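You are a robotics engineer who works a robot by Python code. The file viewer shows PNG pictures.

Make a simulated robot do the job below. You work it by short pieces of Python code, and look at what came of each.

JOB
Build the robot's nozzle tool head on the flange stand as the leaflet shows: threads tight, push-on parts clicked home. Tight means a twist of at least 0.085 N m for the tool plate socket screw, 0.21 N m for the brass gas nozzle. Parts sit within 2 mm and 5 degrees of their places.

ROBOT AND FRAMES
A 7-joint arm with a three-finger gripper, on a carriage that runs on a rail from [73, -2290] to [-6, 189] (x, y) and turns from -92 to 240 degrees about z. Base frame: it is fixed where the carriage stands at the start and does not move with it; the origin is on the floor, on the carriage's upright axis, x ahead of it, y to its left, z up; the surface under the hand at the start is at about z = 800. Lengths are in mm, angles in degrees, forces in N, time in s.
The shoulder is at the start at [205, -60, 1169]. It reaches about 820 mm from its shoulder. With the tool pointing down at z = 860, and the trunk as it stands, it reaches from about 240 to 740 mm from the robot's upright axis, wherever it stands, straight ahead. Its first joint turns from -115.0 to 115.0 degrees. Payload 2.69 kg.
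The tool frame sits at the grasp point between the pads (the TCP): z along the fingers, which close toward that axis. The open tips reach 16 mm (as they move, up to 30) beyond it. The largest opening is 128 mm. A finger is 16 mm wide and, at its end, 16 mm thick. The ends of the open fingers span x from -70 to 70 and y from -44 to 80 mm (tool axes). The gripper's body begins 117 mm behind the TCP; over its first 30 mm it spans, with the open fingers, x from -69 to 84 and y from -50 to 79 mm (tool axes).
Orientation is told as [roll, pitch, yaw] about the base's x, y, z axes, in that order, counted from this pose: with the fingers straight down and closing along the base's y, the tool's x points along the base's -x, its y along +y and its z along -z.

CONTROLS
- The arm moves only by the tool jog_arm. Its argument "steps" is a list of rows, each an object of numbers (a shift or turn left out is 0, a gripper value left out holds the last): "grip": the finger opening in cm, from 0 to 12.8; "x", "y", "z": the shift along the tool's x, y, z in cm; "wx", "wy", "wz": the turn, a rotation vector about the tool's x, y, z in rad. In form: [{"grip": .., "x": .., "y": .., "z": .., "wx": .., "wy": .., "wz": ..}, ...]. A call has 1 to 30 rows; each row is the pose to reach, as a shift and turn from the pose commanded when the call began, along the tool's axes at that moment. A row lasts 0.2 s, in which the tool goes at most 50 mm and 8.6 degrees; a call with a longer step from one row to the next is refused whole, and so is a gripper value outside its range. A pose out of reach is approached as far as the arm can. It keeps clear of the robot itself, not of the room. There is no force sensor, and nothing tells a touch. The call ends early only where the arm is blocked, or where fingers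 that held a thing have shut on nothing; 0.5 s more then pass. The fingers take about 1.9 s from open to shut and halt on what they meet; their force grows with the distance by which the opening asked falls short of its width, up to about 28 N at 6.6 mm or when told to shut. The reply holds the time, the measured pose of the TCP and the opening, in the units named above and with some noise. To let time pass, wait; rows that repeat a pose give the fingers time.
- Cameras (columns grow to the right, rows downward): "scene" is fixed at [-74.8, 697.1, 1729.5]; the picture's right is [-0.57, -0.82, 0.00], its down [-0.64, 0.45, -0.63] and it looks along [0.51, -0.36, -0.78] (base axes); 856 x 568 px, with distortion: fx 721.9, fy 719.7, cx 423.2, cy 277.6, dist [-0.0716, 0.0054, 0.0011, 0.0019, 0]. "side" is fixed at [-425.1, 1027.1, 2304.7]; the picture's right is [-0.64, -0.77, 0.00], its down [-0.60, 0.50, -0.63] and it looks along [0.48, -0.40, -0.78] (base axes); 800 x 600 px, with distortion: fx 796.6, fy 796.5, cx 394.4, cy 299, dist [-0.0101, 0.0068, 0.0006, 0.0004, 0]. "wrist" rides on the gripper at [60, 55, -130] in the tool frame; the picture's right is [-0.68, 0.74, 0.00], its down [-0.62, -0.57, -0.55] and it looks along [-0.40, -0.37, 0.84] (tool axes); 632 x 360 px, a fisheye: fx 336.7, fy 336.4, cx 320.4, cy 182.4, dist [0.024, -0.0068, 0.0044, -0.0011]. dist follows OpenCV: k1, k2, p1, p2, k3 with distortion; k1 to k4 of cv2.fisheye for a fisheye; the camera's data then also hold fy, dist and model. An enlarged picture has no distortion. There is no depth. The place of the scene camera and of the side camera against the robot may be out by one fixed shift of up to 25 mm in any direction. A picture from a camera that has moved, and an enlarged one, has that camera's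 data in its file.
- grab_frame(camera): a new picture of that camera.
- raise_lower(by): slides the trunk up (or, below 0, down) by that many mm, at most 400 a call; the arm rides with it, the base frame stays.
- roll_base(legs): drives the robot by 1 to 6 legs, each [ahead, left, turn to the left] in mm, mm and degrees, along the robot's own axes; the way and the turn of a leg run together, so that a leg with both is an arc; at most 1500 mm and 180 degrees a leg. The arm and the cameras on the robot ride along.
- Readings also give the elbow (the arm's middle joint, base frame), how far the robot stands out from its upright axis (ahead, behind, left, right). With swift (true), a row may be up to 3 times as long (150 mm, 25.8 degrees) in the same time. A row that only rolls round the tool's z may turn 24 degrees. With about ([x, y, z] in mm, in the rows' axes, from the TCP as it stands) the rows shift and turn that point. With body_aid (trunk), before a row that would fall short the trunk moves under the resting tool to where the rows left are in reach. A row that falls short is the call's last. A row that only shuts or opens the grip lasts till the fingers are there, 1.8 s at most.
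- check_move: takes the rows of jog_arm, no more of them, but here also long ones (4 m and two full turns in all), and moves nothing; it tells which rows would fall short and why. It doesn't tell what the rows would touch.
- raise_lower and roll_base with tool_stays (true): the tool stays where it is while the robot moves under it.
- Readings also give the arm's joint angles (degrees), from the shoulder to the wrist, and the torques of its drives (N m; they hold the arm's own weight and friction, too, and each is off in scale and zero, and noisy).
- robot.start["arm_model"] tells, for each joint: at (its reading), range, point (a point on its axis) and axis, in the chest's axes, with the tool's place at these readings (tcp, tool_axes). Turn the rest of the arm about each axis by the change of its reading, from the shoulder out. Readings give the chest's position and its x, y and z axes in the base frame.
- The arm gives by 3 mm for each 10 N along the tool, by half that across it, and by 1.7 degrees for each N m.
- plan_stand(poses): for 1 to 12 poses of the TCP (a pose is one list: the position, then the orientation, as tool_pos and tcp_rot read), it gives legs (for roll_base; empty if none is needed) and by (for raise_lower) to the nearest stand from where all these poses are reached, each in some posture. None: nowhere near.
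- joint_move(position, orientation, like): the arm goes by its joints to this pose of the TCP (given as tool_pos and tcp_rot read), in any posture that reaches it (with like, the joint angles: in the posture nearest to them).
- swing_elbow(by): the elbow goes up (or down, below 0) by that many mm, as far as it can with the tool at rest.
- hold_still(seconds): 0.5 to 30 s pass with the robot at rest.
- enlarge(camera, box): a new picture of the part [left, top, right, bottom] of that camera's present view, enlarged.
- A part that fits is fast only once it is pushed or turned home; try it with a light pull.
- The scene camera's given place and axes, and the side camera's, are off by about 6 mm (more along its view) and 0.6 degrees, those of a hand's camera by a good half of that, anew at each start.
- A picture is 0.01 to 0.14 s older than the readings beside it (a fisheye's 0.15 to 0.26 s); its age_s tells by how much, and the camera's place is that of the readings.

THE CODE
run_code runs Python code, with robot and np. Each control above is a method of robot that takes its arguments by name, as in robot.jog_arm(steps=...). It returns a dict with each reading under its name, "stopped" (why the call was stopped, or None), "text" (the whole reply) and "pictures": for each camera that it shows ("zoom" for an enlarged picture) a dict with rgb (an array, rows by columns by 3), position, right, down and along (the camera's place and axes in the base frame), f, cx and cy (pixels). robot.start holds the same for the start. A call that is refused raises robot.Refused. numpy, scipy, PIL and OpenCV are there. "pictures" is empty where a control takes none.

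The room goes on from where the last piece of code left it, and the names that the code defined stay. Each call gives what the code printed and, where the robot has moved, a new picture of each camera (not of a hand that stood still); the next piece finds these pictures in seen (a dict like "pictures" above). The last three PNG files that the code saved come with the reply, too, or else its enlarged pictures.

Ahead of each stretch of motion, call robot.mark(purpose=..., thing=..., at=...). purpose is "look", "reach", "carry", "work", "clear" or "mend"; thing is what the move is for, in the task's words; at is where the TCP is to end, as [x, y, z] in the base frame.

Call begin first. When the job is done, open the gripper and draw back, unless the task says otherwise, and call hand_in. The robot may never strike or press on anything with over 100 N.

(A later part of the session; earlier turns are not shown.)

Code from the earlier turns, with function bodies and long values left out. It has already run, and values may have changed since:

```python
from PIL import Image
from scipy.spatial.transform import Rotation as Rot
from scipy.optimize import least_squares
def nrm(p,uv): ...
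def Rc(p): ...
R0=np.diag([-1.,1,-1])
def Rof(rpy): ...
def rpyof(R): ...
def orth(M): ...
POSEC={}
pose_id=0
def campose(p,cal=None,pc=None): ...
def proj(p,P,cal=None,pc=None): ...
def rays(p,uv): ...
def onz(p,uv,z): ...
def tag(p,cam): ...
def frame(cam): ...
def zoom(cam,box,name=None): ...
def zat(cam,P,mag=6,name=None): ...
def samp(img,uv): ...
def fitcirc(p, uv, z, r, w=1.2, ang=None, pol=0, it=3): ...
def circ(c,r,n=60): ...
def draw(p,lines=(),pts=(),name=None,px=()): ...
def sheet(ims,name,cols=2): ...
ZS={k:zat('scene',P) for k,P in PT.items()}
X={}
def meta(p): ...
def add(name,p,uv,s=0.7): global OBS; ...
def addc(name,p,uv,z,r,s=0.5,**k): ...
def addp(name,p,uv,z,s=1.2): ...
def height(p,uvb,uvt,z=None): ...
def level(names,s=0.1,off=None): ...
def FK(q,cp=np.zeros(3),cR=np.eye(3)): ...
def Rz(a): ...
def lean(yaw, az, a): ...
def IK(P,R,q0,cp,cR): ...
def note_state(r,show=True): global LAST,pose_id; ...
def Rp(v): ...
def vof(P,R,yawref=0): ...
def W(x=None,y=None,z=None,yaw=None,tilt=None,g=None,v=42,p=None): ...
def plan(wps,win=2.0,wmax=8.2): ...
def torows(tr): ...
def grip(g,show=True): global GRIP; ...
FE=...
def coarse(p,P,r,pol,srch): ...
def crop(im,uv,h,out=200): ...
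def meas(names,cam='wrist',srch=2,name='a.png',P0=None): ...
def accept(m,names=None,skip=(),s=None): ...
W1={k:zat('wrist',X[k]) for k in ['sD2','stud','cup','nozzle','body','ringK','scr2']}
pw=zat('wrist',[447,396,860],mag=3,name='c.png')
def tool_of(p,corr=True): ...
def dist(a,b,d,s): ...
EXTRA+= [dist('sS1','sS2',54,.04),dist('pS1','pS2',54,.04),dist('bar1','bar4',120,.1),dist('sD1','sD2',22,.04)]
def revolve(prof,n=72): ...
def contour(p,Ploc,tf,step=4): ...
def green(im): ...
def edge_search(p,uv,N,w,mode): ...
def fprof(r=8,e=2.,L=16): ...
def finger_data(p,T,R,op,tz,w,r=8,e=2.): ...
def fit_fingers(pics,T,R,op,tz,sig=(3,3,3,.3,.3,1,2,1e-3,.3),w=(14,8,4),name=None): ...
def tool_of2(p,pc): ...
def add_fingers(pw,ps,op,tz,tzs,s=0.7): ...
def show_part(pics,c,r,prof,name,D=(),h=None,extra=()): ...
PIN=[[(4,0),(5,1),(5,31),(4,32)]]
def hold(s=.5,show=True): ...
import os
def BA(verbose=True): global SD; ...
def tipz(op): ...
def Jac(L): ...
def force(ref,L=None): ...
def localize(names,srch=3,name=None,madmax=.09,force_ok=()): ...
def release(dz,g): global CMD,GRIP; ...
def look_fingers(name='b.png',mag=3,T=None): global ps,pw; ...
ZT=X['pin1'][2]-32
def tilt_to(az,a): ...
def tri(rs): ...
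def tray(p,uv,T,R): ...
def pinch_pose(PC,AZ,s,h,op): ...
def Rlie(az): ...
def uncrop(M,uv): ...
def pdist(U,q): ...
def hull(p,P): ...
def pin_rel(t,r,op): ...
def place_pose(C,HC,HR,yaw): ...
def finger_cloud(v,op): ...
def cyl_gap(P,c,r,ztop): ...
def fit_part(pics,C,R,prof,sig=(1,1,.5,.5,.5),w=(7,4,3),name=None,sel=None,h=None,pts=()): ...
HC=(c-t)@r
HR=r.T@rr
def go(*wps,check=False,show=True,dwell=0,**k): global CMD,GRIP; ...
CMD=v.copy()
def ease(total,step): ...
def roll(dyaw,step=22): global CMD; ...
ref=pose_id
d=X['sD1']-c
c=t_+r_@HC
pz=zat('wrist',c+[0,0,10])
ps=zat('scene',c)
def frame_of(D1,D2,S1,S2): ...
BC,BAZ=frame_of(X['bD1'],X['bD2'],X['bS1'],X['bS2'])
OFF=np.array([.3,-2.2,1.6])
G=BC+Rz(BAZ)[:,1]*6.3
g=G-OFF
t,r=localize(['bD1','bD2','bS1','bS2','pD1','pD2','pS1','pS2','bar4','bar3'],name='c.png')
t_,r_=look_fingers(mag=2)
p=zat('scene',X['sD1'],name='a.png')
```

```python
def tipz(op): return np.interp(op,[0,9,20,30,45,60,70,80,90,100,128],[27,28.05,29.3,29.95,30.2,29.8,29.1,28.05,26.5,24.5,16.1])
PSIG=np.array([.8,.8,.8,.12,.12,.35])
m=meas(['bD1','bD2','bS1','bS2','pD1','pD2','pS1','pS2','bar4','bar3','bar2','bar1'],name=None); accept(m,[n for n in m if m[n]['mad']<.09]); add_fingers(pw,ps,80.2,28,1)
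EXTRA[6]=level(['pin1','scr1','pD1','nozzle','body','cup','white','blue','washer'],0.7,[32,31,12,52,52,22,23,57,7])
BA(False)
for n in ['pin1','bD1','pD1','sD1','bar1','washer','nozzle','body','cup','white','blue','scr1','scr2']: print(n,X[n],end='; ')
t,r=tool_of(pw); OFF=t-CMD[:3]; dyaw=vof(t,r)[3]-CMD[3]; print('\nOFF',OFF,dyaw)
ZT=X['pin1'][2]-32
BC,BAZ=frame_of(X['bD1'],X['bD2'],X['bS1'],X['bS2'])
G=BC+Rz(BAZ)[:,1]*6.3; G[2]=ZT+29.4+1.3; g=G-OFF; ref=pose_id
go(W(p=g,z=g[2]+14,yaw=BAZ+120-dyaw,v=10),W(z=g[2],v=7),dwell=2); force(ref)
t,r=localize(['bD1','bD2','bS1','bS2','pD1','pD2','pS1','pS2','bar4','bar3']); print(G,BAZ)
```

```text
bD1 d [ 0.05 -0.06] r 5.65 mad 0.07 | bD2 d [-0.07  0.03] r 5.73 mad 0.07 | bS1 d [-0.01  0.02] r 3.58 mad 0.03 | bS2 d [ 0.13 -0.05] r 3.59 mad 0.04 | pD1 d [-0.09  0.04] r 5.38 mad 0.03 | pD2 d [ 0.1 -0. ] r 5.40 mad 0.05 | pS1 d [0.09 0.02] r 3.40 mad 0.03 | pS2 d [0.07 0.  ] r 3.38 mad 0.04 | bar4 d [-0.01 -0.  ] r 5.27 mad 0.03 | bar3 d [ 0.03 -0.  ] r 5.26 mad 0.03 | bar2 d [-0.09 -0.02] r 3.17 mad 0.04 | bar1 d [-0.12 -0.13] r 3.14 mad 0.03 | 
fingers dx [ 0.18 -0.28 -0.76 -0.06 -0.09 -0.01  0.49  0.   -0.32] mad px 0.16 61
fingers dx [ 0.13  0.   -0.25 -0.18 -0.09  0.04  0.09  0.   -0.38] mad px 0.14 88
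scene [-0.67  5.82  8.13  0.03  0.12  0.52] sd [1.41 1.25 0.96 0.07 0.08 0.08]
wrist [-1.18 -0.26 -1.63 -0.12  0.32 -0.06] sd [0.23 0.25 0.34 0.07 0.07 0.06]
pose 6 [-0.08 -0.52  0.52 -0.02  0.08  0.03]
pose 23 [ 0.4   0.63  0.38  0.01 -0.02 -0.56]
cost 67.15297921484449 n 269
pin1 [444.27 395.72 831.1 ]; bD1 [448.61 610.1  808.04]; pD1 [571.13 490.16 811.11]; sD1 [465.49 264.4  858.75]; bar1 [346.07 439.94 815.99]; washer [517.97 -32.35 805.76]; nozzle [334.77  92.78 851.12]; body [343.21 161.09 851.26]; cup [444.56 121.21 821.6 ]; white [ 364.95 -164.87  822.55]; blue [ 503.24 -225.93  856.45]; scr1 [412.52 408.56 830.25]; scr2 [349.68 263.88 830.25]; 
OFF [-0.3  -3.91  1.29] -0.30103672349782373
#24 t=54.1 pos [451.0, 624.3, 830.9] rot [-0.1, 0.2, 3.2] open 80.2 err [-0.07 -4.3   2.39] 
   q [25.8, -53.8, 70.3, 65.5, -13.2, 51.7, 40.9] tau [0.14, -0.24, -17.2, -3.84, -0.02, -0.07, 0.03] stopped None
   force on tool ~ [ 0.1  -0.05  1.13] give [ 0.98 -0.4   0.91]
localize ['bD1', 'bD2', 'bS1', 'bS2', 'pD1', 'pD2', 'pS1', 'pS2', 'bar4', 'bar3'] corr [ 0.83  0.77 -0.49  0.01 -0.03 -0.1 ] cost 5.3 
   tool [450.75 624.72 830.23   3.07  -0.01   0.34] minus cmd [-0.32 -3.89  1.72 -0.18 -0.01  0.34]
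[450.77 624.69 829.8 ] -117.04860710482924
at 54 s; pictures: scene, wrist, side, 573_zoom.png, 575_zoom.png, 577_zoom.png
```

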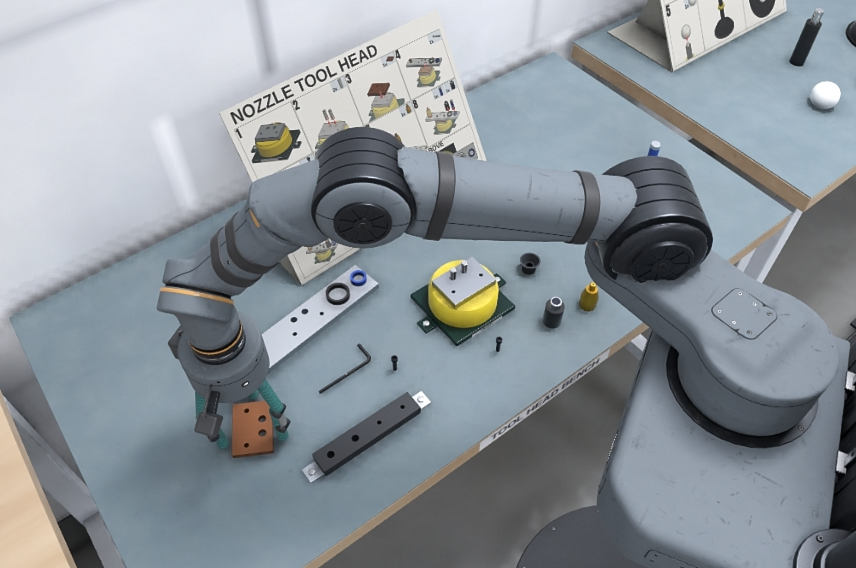

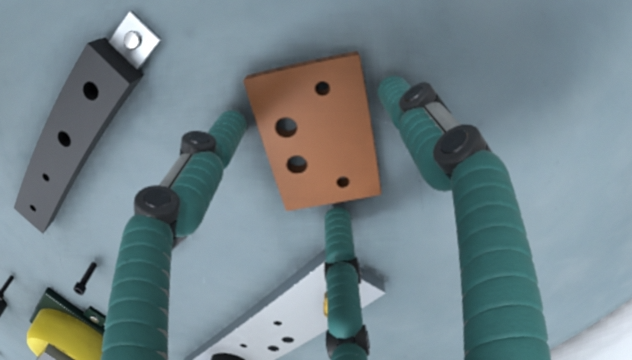

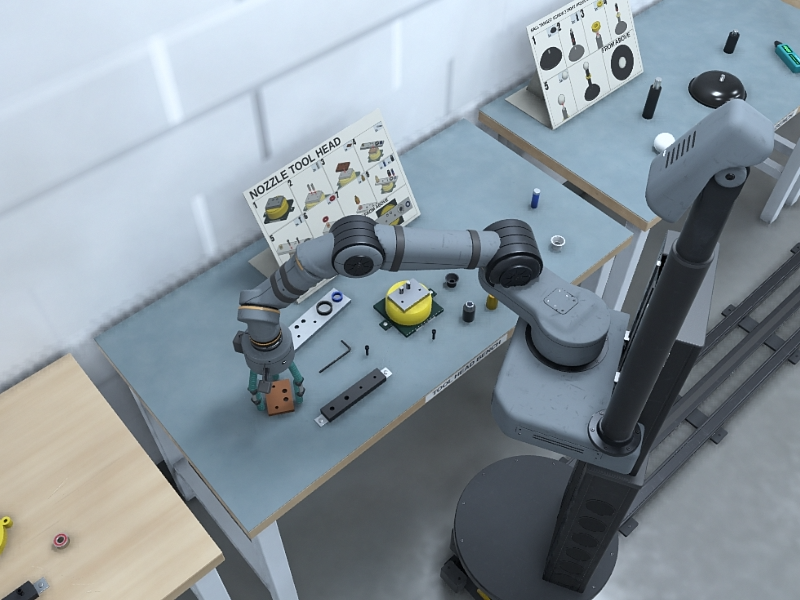

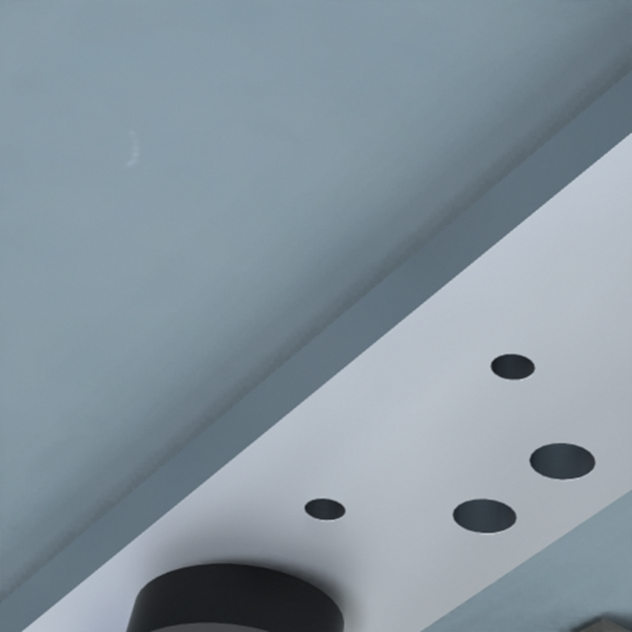

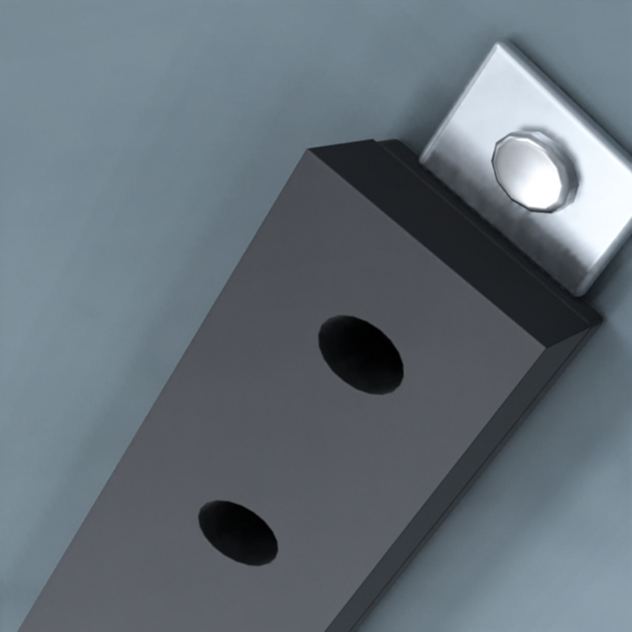

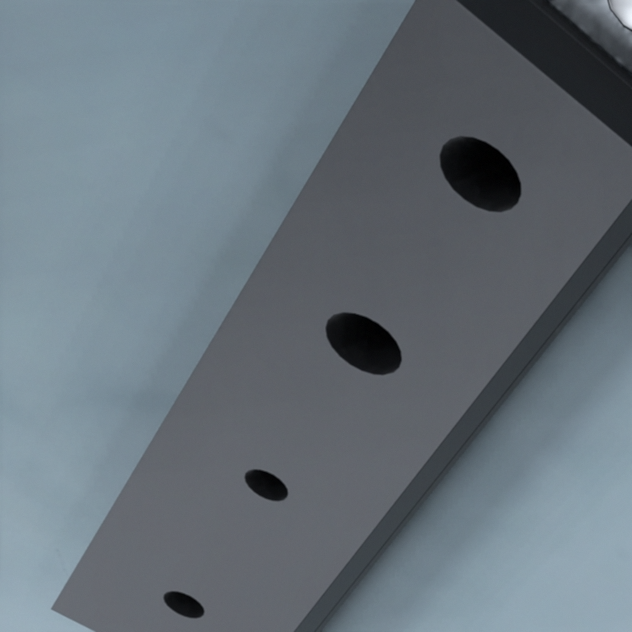

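```python
import io,contextlib
def quiet(f,*a,**k):
    with contextlib.redirect_stdout(io.StringIO()): return f(*a,**k)
def good(m,madmax=.1): return {n:f for n,f in m.items() if f['mad']<madmax and abs(f['r']-FE[n][0])<.25}
def held_fit(LOC,HC,HR,marks,hs=(.5,.5,.3,.3,.3,.5),name='a.png',srch=3):
    t,r=quiet(localize,marks); P0={n:t+r@(HC+HR@L) for n,L in LOC.items()}
    ml=good(quiet(meas,marks,name=None,srch=1.5)); mw=good(quiet(meas,list(LOC),P0=P0,srch=srch,name='t1.png')); ms=good(quiet(meas,list(LOC),cam='scene',P0=P0,srch=srch,name='t2.png'))
    ims=[np.array(Image.open(f)) for f in ('t1.png','t2.png') if os.path.exists(f)]
    for f in ('t1.png','t2.png'):
        if os.path.exists(f): os.remove(f)
    sheet(ims,name,1); p0=frame('wrist')
    def un(x):
        pc={pose_id:x[:6]}; t,r=tool_of2(p0,pc); return pc,t,r,HC+x[6:9],Rot.from_rotvec(np.radians(x[9:])).as_matrix()@HR
    def f(x):
        pc,t,r,hc,hr=un(x); e=[]
        sg=lambda q,P:max(.5,.08*q['p']['f']/np.linalg.norm(P-q['p']['position']))
        for n,q in ml.items(): e.append((proj(q['p'],X[n],None,pc)-q['uv'])/sg(q,X[n]))
        for mm in (mw,ms):
            for n,q in mm.items(): P=t+r@(hc+hr@LOC[n]); e.append((proj(q['p'],P,None,pc)-q['uv'])/sg(q,P))
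        e=np.concatenate(e); return np.r_[np.sign(e)*np.sqrt(9*np.log1p(e*e/9)),x[:6]/PSIG,x[6:]/hs]
    s=least_squares(f,np.r_[POSEC[pose_id],np.zeros(6)]); pc,t,r,hc,hr=un(s.x); POSEC.update(pc); C=t+r@hc; R=r@hr
    print('marks',list(ml),'wrist',list(mw),'scene',list(ms),'cost %.1f'%(2*s.cost),'x',s.x,'sd',np.sqrt(np.diag(np.linalg.inv(s.jac.T@s.jac)))[:6])
    print('  tool-cmd',vof(t,r,CMD[3])-CMD,'object',vof(C,R@R0)); return t,r,hc,hr
LB={n:(X[n]-BC)@Rz(BAZ) for n in ('bD1','bD2','bS1','bS2')}; print(LB)
HC=(BC-t)@r; HR=r.T@Rz(BAZ)
grip(0)
t,r,HC,HR=held_fit(LB,HC,HR,['pD1','pD2','pS1','pS2','bar4','bar3'],hs=(1,1,.5,.5,.5,1))
```

```text
{'bD1': array([13.98, 11.01,  0.04]), 'bD2': array([ 14.03, -11.03,  -0.03]), 'bS1': array([-8.  , 26.97,  0.  ]), 'bS2': array([ -8.  , -26.96,  -0.01])}
#25 t=55.3 pos [451.0, 624.2, 831.1] rot [-0.1, 0.2, 3.0] open 66.4 err [-0.07 -4.4   2.59] 
   q [25.8, -53.8, 70.3, 65.5, -13.3, 51.7, 40.9] tau [-0.35, 0.05, -17.05, -4.22, -0.02, 0.02, -0.01] stopped None
marks ['pD1', 'pD2', 'pS1', 'pS2', 'bar4', 'bar3'] wrist ['bD1', 'bD2', 'bS1', 'bS2'] scene ['bD1', 'bD2', 'bS1', 'bS2'] cost 8.0 x [ 0.5   0.41 -0.75 -0.03 -0.03 -0.08  0.26  0.25  0.05 -0.   -0.01 -0.66] sd [0.09 0.07 0.12 0.06 0.04 0.03]
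  tool-cmd [-0.61 -4.29  1.64 -0.19 -0.1   0.31] object [ 444.61  627.36  807.87 -116.4    -0.08   -0.04]
at 55 s; pictures: scene, wrist, side, a.png
```

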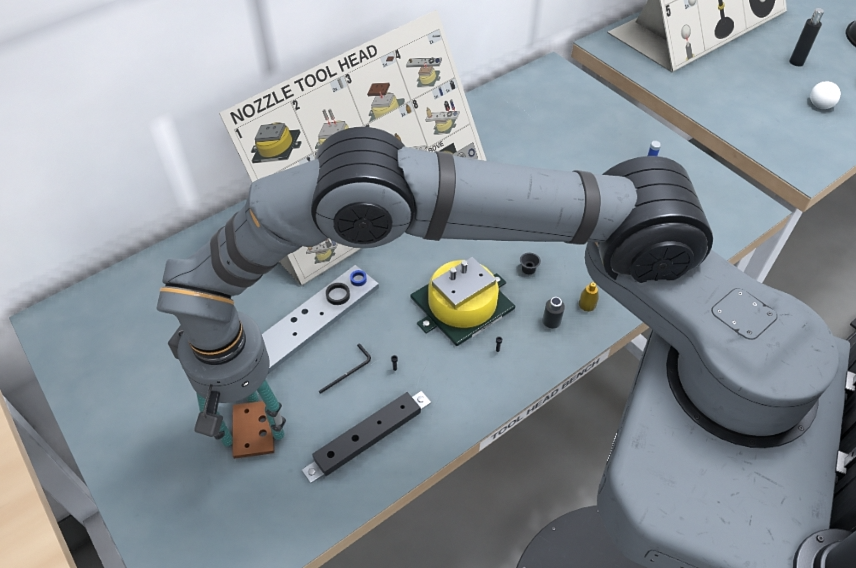

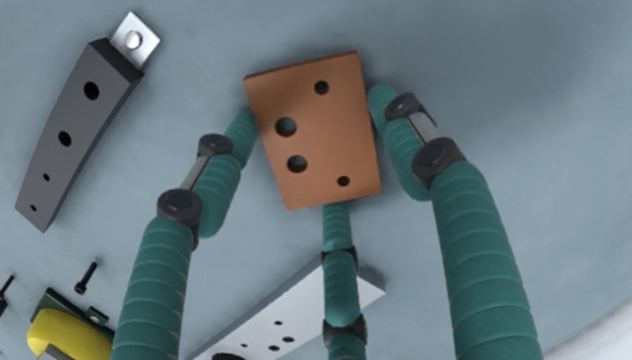

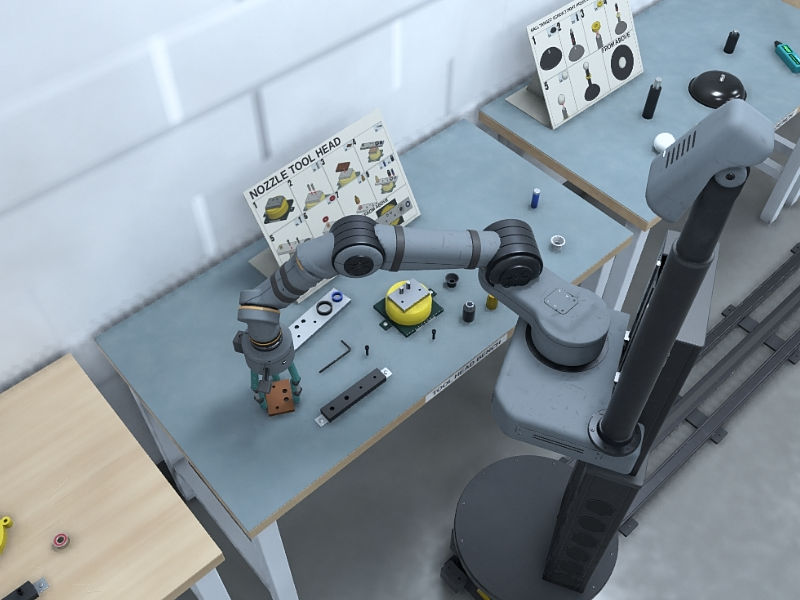

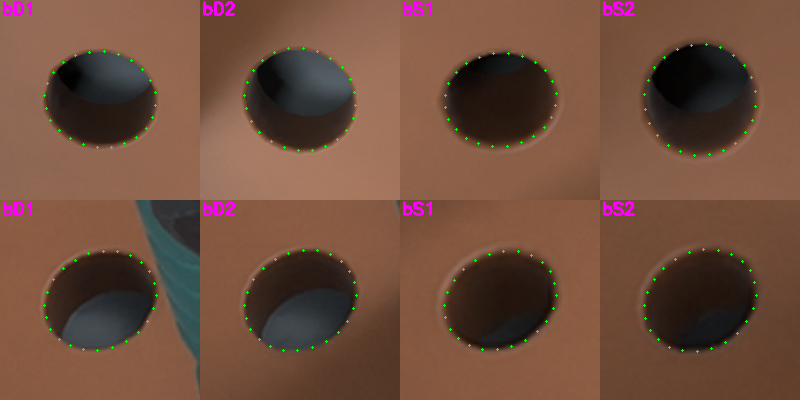

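```python
FC,FAZ=frame_of(X['sD1'],X['sD2'],X['sS1'],X['sS2']); RF=Rz(FAZ); print(FC,FAZ)
def tool_for(C,R,HC,HR,yawref): r=R@HR.T; return vof(C-r@HC,r,yawref)
OFF=np.array([0,-2.5,1.3])
v=tool_for(FC+[0,0,20+9+5],RF,HC,HR,120); v[:3]-=OFF; print(v)
robot.mark(purpose='carry',thing='brown spacer',at=tool_for(FC+[0,0,9],RF,HC,HR,120)[:3].tolist())
go(W(z=CMD[2]+35,v=14),W(x=451,y=520,z=935,yaw=35,v=32),W(p=v,z=v[2]+32,yaw=v[3],tilt=v[4:],v=30),W(z=v[2],v=10),dwell=2)
t,r,HC,HR=held_fit(LB,HC,HR,['pD1','pD2','pS1','pS2','bar1','bar2','bar3','bar4','ringB'],hs=(.3,.3,.3,.5,.5,.5))
t_,r_=look_fingers(mag=2.5)
```

```text
[451.82 252.97 858.75] 1.7243573867008877
[451.77 262.09 913.72 121.19  -0.3   -0.18]
#26 t=60.5 pos [451.9, 258.5, 915.1] rot [0.4, 0.3, 121.1] open 66.4 err [ 0.13 -3.59  1.38] 
   q [75.5, -73.6, 38.5, 116.7, -8.3, 29.2, -100.0] tau [-0.12, 0.23, -11.93, -2.84, -0.04, -0.07, 0.0] stopped None
marks ['pD1', 'pD2', 'pS1', 'pS2', 'ringB'] wrist ['bD1', 'bD2', 'bS1', 'bS2'] scene ['bD1', 'bS1', 'bS2'] cost 7.8 x [-0.93  0.53 -0.66  0.01  0.01 -0.07  0.12  0.15  0.02  0.01 -0.2  -0.08] sd [0.18 0.18 0.33 0.06 0.07 0.06]
  tool-cmd [-0.44 -3.68  1.18 -0.03 -0.2   0.31] object [451.19 251.53 892.64   1.77  -0.02   0.4 ]
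fingers dx [-0.17 -0.19  0.04  0.01 -0.01  0.08  0.43 -0.   -0.41] mad px 0.25 52
scene says tool [451.16 258.21 914.94 121.24  -0.49   0.11] op 66.0  wrist says [451.33 258.4  914.9 ]
at 61 s; pictures: scene, wrist, side, a.png, b.png
```

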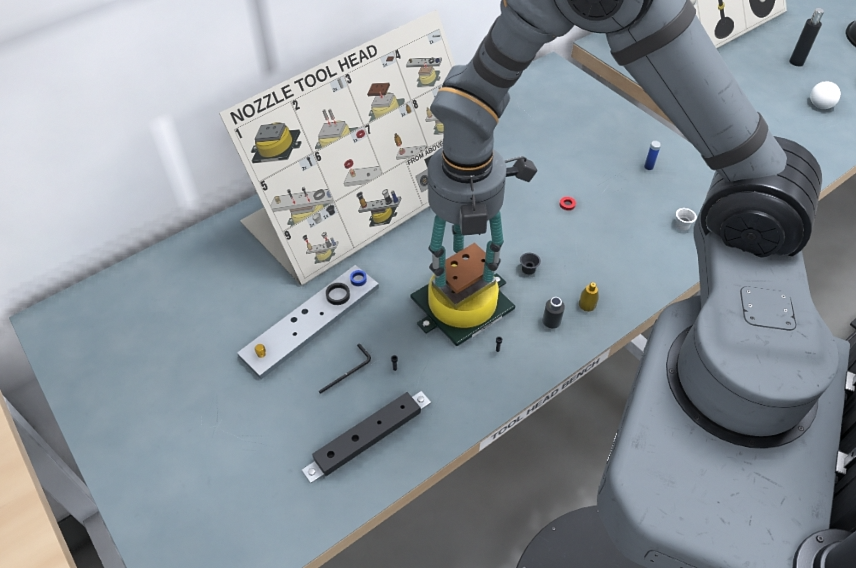

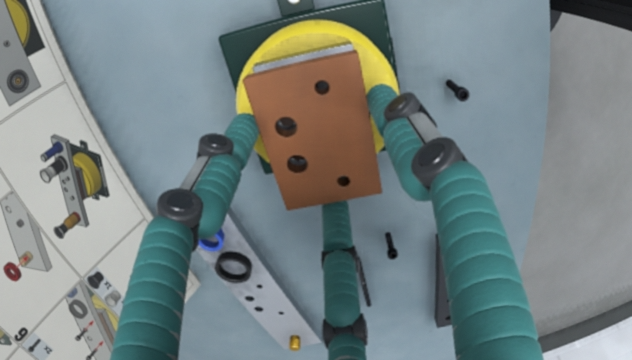

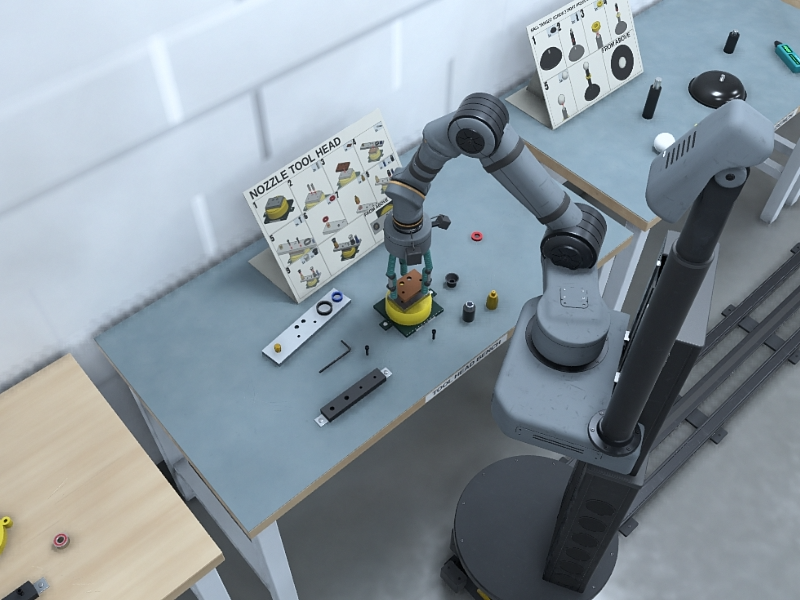

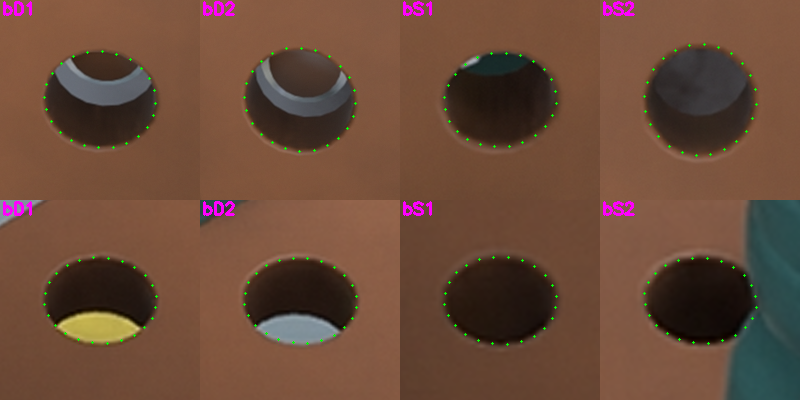

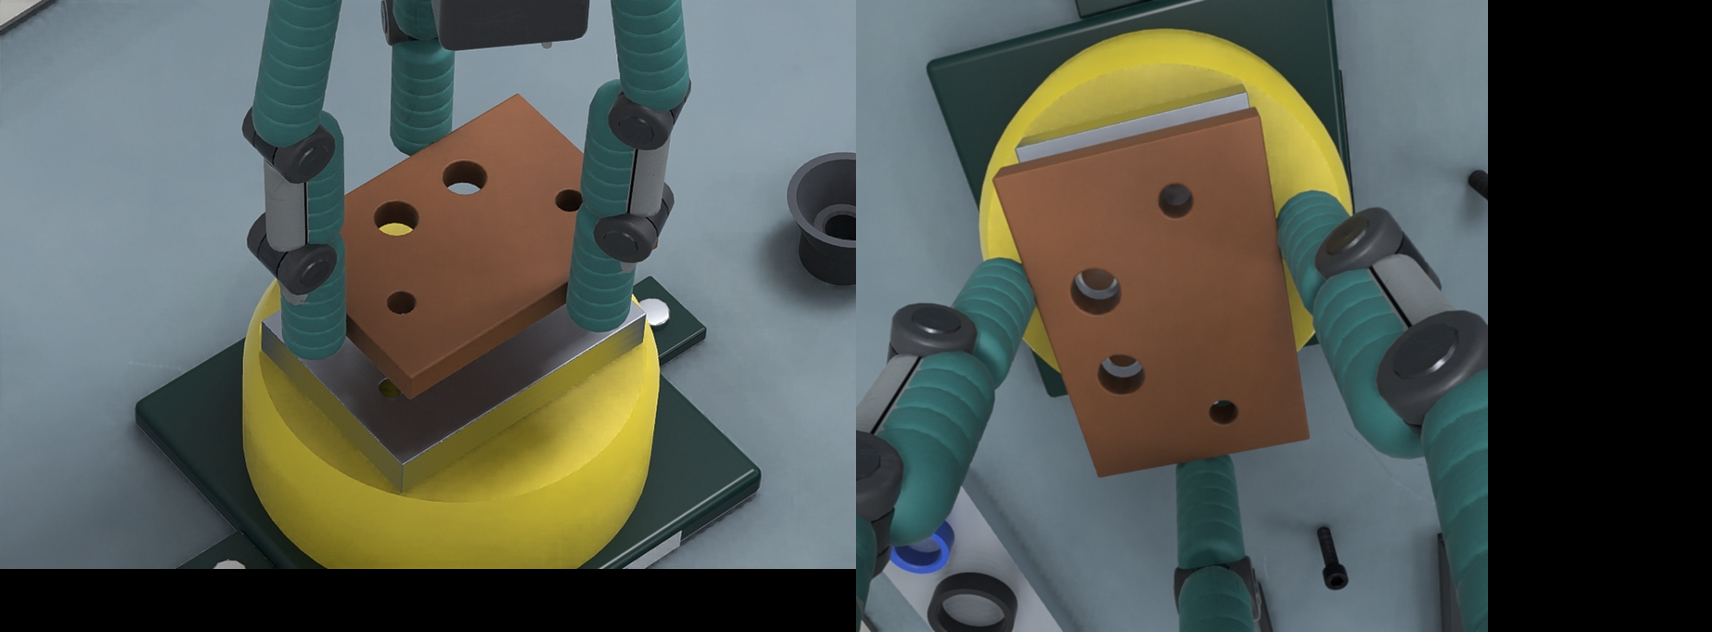

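```python
ref=pose_id
vt=tool_for(FC+[0.1,-0.1,9],RF,HC,HR,120); dv=vt-vof(t,r,120); v=CMD+dv+[0,.3,0,0,0,0]; print(dv)
go(W(p=v,z=CMD[2]-2.5,yaw=v[3],tilt=v[4:],v=2),W(z=CMD[2]-10,v=4)); F=force(ref)
assert F[2]<7
go(W(z=v[2]-1,v=5),dwell=1); force(ref)
t,r,HC,HR=held_fit(LB,HC,HR,['pD1','pD2','pS1','pS2','ringB'],hs=(.3,.3,.3,.5,.5,.5))
```

```text
[  0.58   1.33 -24.89  -0.05   0.02  -0.4 ]
#27 t=62.0 pos [452.0, 262.4, 905.7] rot [-0.2, 0.5, 121.3] open 66.4 err [-0.36 -1.32  1.98] 
   q [75.7, -74.3, 40.0, 117.0, -8.1, 26.3, -98.0] tau [0.0, -0.34, -12.62, -2.3, -0.11, -0.05, 0.03] stopped None
   force on tool ~ [ 0.49  0.13 -0.77] give [-0.48  2.27  0.6 ]
#28 t=63.7 pos [452.3, 261.1, 890.2] rot [-0.2, 0.4, 121.4] open 66.4 err [-0.06 -2.62  2.36] 
   q [75.9, -74.3, 42.7, 116.7, -7.2, 23.6, -97.7] tau [-0.76, 0.16, -11.17, -2.41, -0.03, 0.09, -0.02] stopped None
   force on tool ~ [ 0.74 -0.27  1.69] give [-0.18  0.97  0.99]
marks ['pD1', 'pD2', 'pS1', 'pS2', 'ringB'] wrist ['bD1', 'bD2', 'bS1', 'bS2'] scene ['bS1', 'bS2'] cost 4.4 x [-0.08 -0.3  -0.19 -0.01 -0.03 -0.02 -0.01  0.   -0.03  0.04  0.01 -0.02] sd [0.17 0.16 0.32 0.06 0.07 0.05]
  tool-cmd [-0.71 -3.11  2.51  0.02 -0.09  0.1 ] object [451.73 253.8  868.1    1.8    0.12  -0.24]
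at 64 s; pictures: scene, wrist, side, a.png
```

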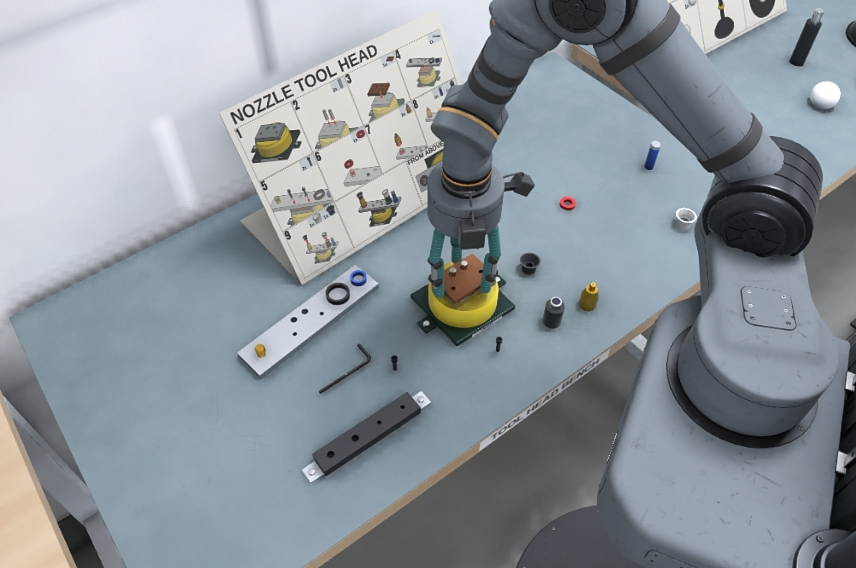

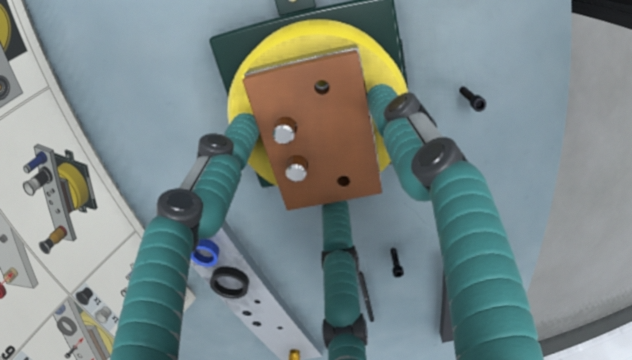

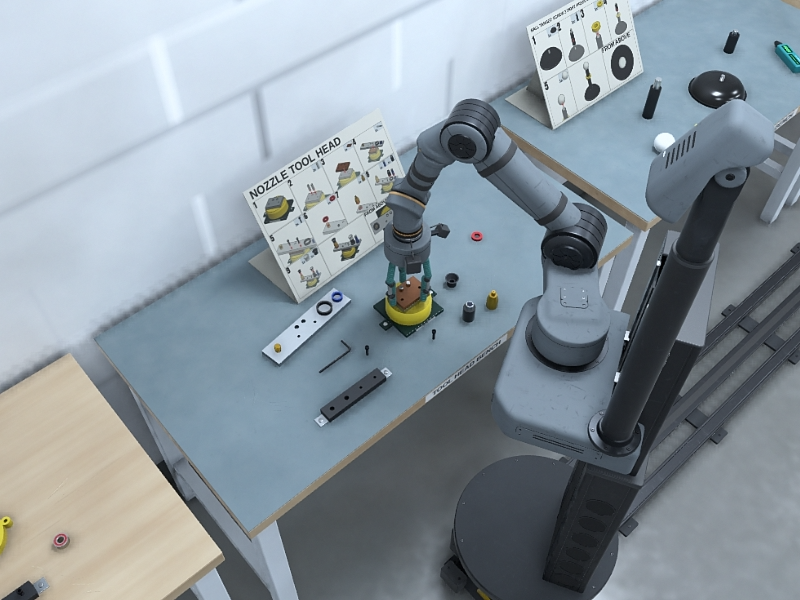

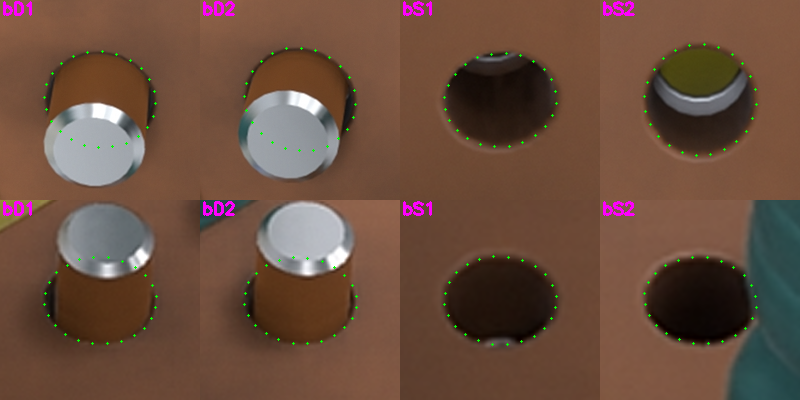

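```python
go(W(y=CMD[1]-1.1,z=CMD[2]-.4,v=1.5),dwell=1); force(ref)
t,r,HC,HR=held_fit(LB,HC,HR,['pD1','pD2','pS1','pS2','ringB'],hs=(.3,.3,.3,.5,.5,.5))
PCn,PAZ=frame_of(X['pD1'],X['pD2'],X['pS1'],X['pS2']); LP={n:(X[n]-PCn)@Rz(PAZ) for n in ('pD1','pD2','pS1','pS2','ringB')}
print(PCn,PAZ,{n:(X[n]-PCn)@Rz(PAZ) for n in ('pD1','pD2','pS1','pS2','ringB','ringK','stud','pC1','pC2','pC3','pC4')})
print('leaflet',X['lfF'],X['lfA'],X['lfE'])
```

```text
#29 t=64.4 pos [452.9, 259.9, 891.0] rot [-0.3, 0.4, 121.2] open 66.4 err [ 0.54 -2.72  3.56] 
   q [75.9, -74.1, 42.7, 116.7, -7.0, 23.6, -98.1] tau [0.28, 0.02, -11.71, -1.8, -0.17, -0.03, 0.01] stopped None
   force on tool ~ [0.33 0.9  1.91] give [0.42 0.87 2.19]
marks ['pD1', 'pD2', 'pS1', 'pS2', 'ringB'] wrist ['bD1', 'bD2', 'bS1', 'bS2'] scene ['bD1', 'bS1', 'bS2'] cost 10.5 x [-0.    0.04 -0.62 -0.03  0.03 -0.13 -0.    0.02  0.04 -0.25 -0.03 -0.05] sd [0.16 0.16 0.31 0.06 0.07 0.05]
  tool-cmd [-0.64 -2.55  3.2  -0.02 -0.06  0.3 ] object [451.69 253.26 868.34   1.8    0.05   0.19]
[559.34 476.87 811.13] 10.225903421505677 {'pD1': array([13.96, 10.99, -0.02]), 'pD2': array([ 13.99, -11.  ,   0.01]), 'pS1': array([-7.98, 27.  , -0.  ]), 'pS2': array([ -7.98, -26.99,   0.01]), 'ringB': array([   0.02, -111.9 ,   10.06]), 'ringK': array([  0.09, -67.99,  10.02]), 'stud': array([-1.17, 85.45, 20.02]), 'pC1': array([ 27.28, 110.1 ,  -0.  ]), 'pC2': array([-28.37, 109.81,   0.  ]), 'pC3': array([ -28.23, -129.89,    0.  ]), 'pC4': array([  27.8 , -129.68,   -0.  ])}
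leaflet [635.33 434.56 808.8 ] [671.28  35.71 810.46] [701.61  85.9  874.48]
at 64 s; pictures: scene, wrist, side, a.png
```

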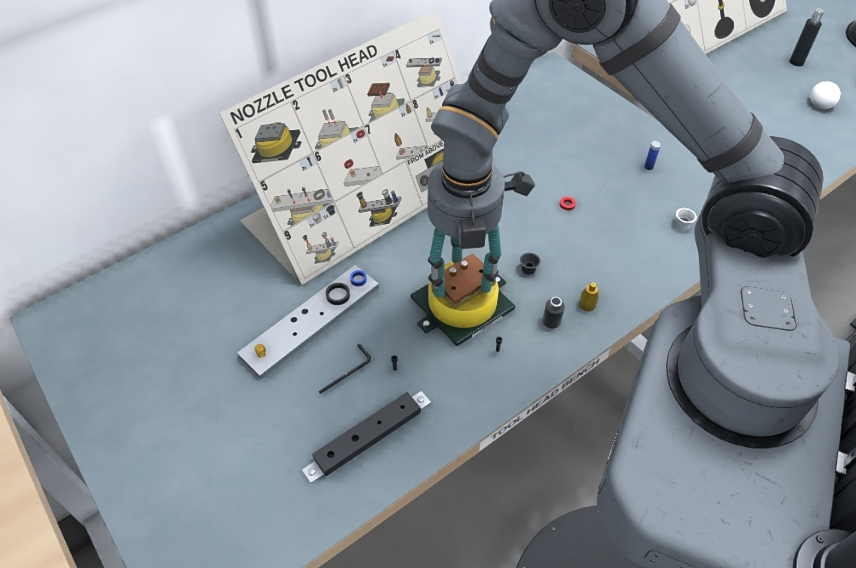

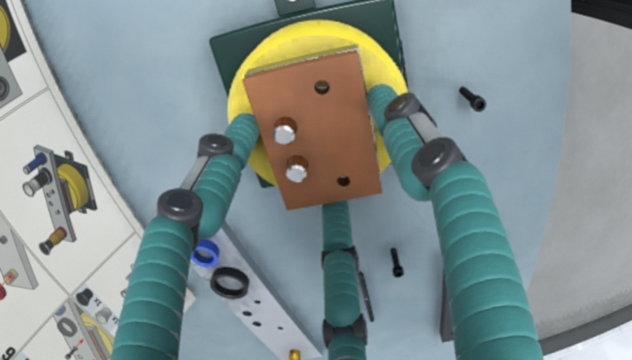

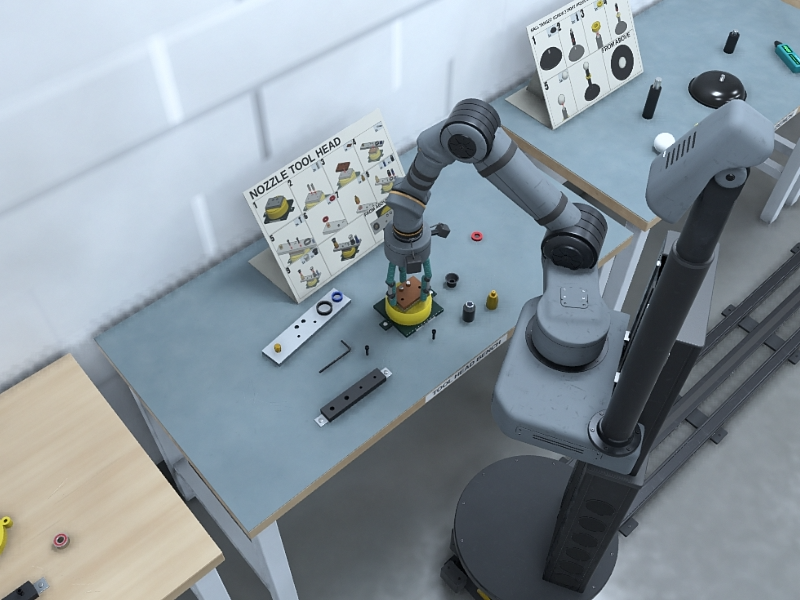

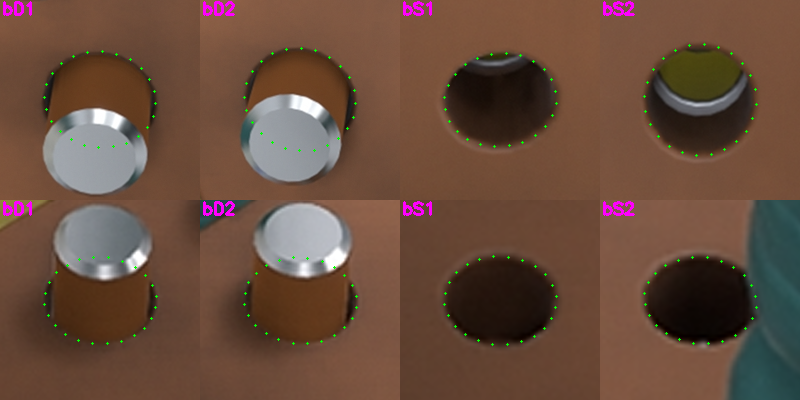

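```python
robot.mark(purpose='clear',thing='brown spacer',at=[451.7,260,940])
release(1.2,96)
OFF=np.array([-.4,-3.7,1.5]); RP=Rz(PAZ)
G=PCn+RP@[11.8,-8,0]; G[2]=ZT+28.1+1.6; g=G-OFF
robot.mark(purpose='reach',thing='tool plate',at=G.tolist())
go(W(z=938,v=18),W(p=g,z=912,yaw=PAZ+90,tilt=[0.05,-.3],v=30),W(z=g[2]+26,v=14),dwell=2)
t,r=localize(['pD1','pD2','pS1','pS2','ringB','bar4','bar3'],name=None)
t_,r_=look_fingers(mag=2)
m=meas(['bS1','bS2'],cam='scene',P0={n:FC+RF@LB[n]+[0,0,9] for n in LB},name=None); print(G)
```

```text
#30 t=65.3 pos [452.3, 259.5, 890.8] rot [-0.3, 0.4, 121.2] open 95.3 err [-0.06 -3.12  2.16] 
   q [76.0, -74.1, 42.7, 116.8, -7.0, 23.6, -98.3] tau [-0.66, -0.3, -12.6, -2.37, -0.15, -0.03, 0.07] stopped None
#31 t=69.4 pos [570.9, 472.8, 855.1] rot [-0.2, 0.0, 100.5] open 95.3 err [-1.88 -1.99  1.8 ] 
   q [39.5, -46.9, 65.7, 69.5, -13.7, 52.0, -76.9] tau [-0.75, 0.28, -17.08, -4.35, -0.1, 0.07, -0.05] stopped None
localize ['pD1', 'pD2', 'pS1', 'pS2'] corr [ 0.36 -1.21 -0.14 -0.01  0.   -0.03] cost 3.0 
   tool [571.5  471.96 854.19 100.47   0.1   -0.12] minus cmd [-1.28 -2.83  0.89  0.24  0.05  0.18]
fingers dx [-0.4  -0.22 -0.19  0.02 -0.01 -0.06  0.29  0.   -0.33] mad px 0.22 78
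scene says tool [571.1  471.74 854.   100.41   0.12  -0.14] op 95.6  wrist says [571.5  471.96 854.19]
bS1 d [-0.01 -0.44] r 3.59 mad 0.05 | bS2 d [-0.03 -0.48] r 3.59 mad 0.06 | 
[572.38 471.09 828.8 ]
at 69 s; pictures: scene, wrist, side, b.png
```

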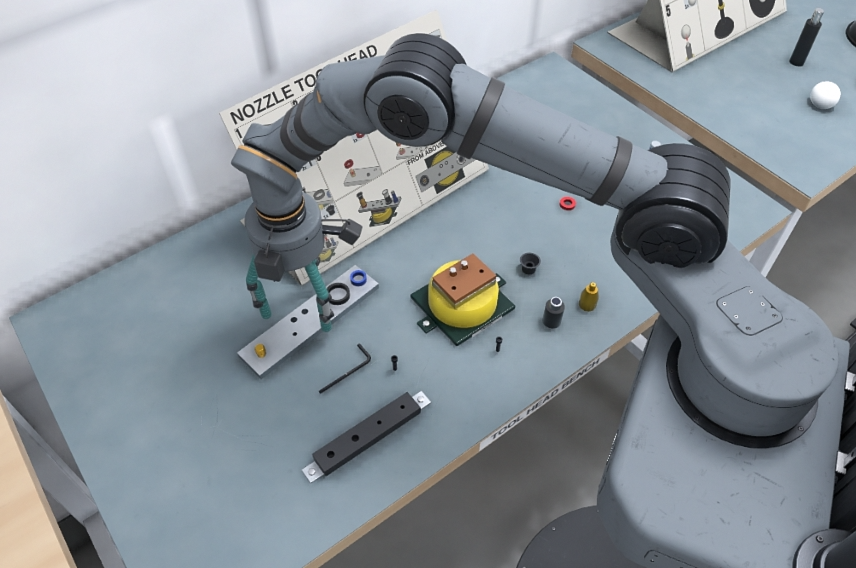

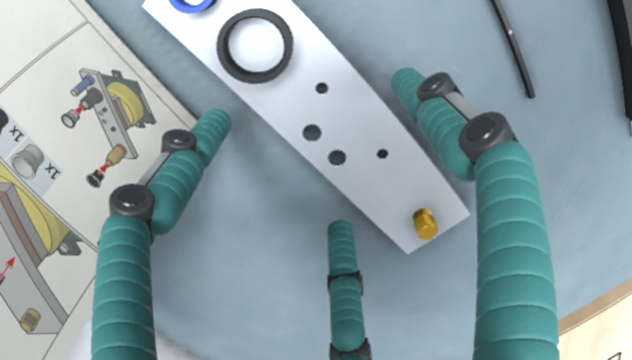

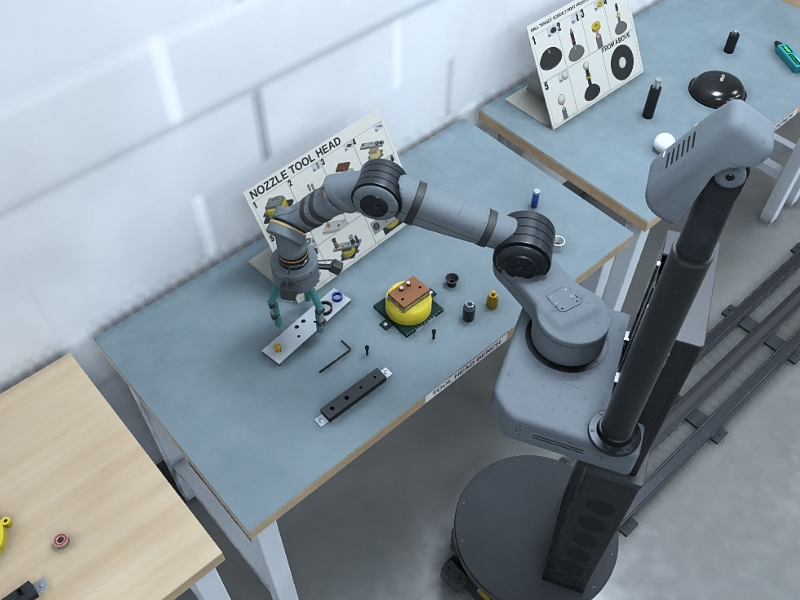

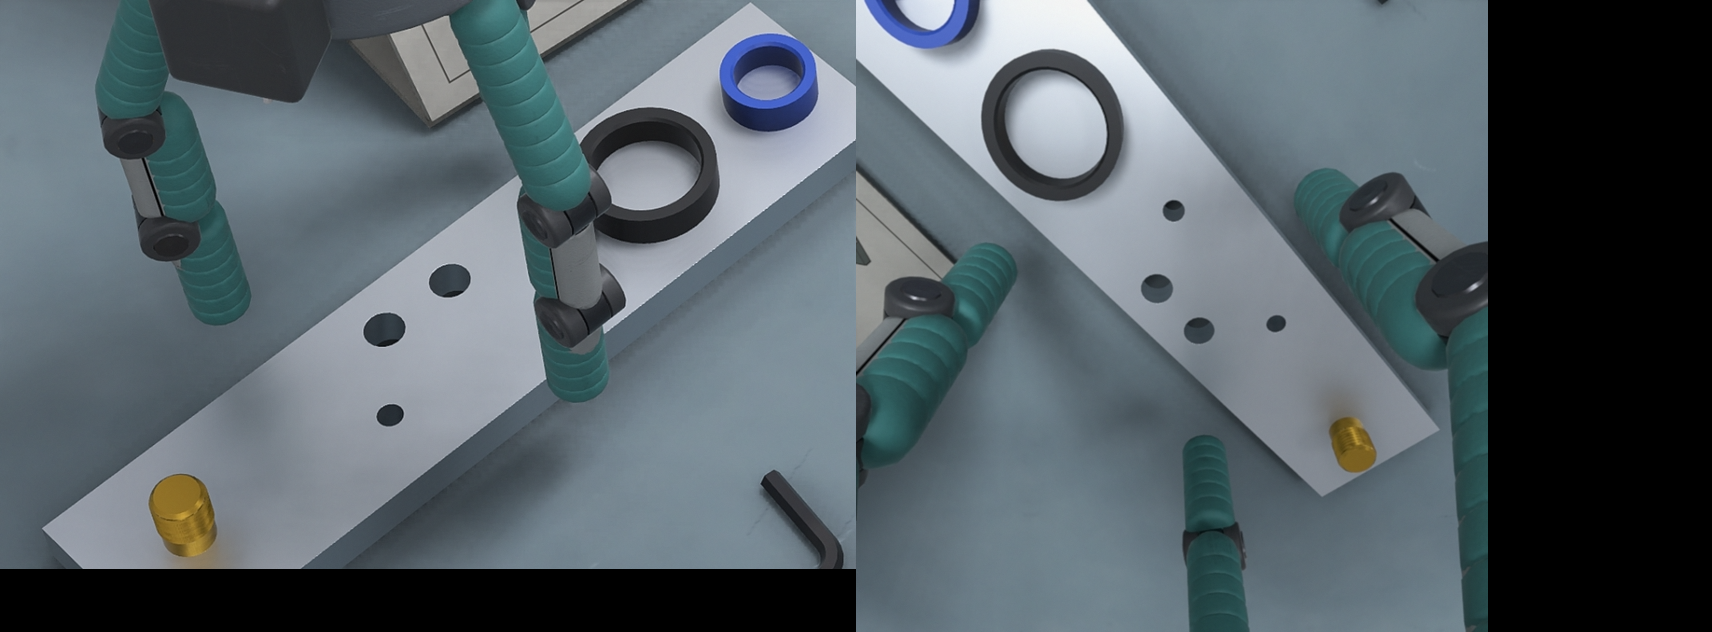

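```python
t=(t+t_)/2; POSEC[pose_id][:3]+=(t_-t)
Wst=zat('wrist',X['stud']); Wrk=zat('wrist',X['ringK'],5)
STUD=[[(7,7),(7,17),(6,18)]]
c,rr=fit_part([ZS['plateA'],Wst,W1['stud']],PCn+RP@[0,85,0],np.eye(3),STUD,sig=(1,1,1,.01,.01),name='c.png',sel=lambda L,p:L[:,2]>7.5,h=1); print((c-PCn)@RP)
OFF=t-CMD[:3]; g=G-OFF; ref=pose_id
go(W(p=g,z=g[2]+14,yaw=CMD[3]-.2,v=9),W(z=g[2],v=7)); force(ref)
grip(0)
t,r=tool_of(frame('wrist')); t=G.copy(); HC=(PCn-t)@r; HR=r.T@RP
LP.pop('ringB')
t,r,HC,HR=held_fit(LP,HC,HR,['bar4','bar3'],hs=(1,1,1,.3,.3,.5))
```

```text
part at [544.25 560.47 810.71] tilt [-0. -0.] mad 0.51 n 235
[-0.01 84.95 -0.42]
#32 t=71.1 pos [573.4, 471.6, 829.8] rot [-0.1, -0.1, 100.0] open 95.3 err [-0.45 -2.43  1.79] 
   q [38.7, -45.8, 69.6, 67.8, -13.0, 49.5, -76.0] tau [0.18, -0.58, -17.36, -3.73, -0.04, -0.07, 0.06] stopped None
   force on tool ~ [-0.02 -0.24  1.14] give [ 1.42 -0.44 -0.01]
#33 t=72.2 pos [573.1, 471.5, 830.3] rot [-0.1, -0.1, 100.1] open 79.6 err [-0.75 -2.53  2.29] 
   q [38.7, -45.8, 69.5, 67.9, -13.0, 49.5, -76.1] tau [-0.51, 0.11, -16.82, -4.02, -0.1, 0.12, -0.05] stopped None
marks [] wrist ['pD1', 'pD2', 'pS1', 'pS2'] scene ['pD1', 'pD2', 'pS1'] cost 1.6 x [-0.12 -0.69  0.07  0.    0.   -0.07  0.19  0.24 -0.23  0.07 -0.02  0.12] sd [0.46 0.26 0.65 0.12 0.12 0.21]
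  tool-cmd [-1.45 -2.47  0.98  0.02  0.05  0.16] object [559.17 477.13 811.55  10.03   0.03  -0.06]
at 72 s; pictures: scene, wrist, side, c.png, a.png
```

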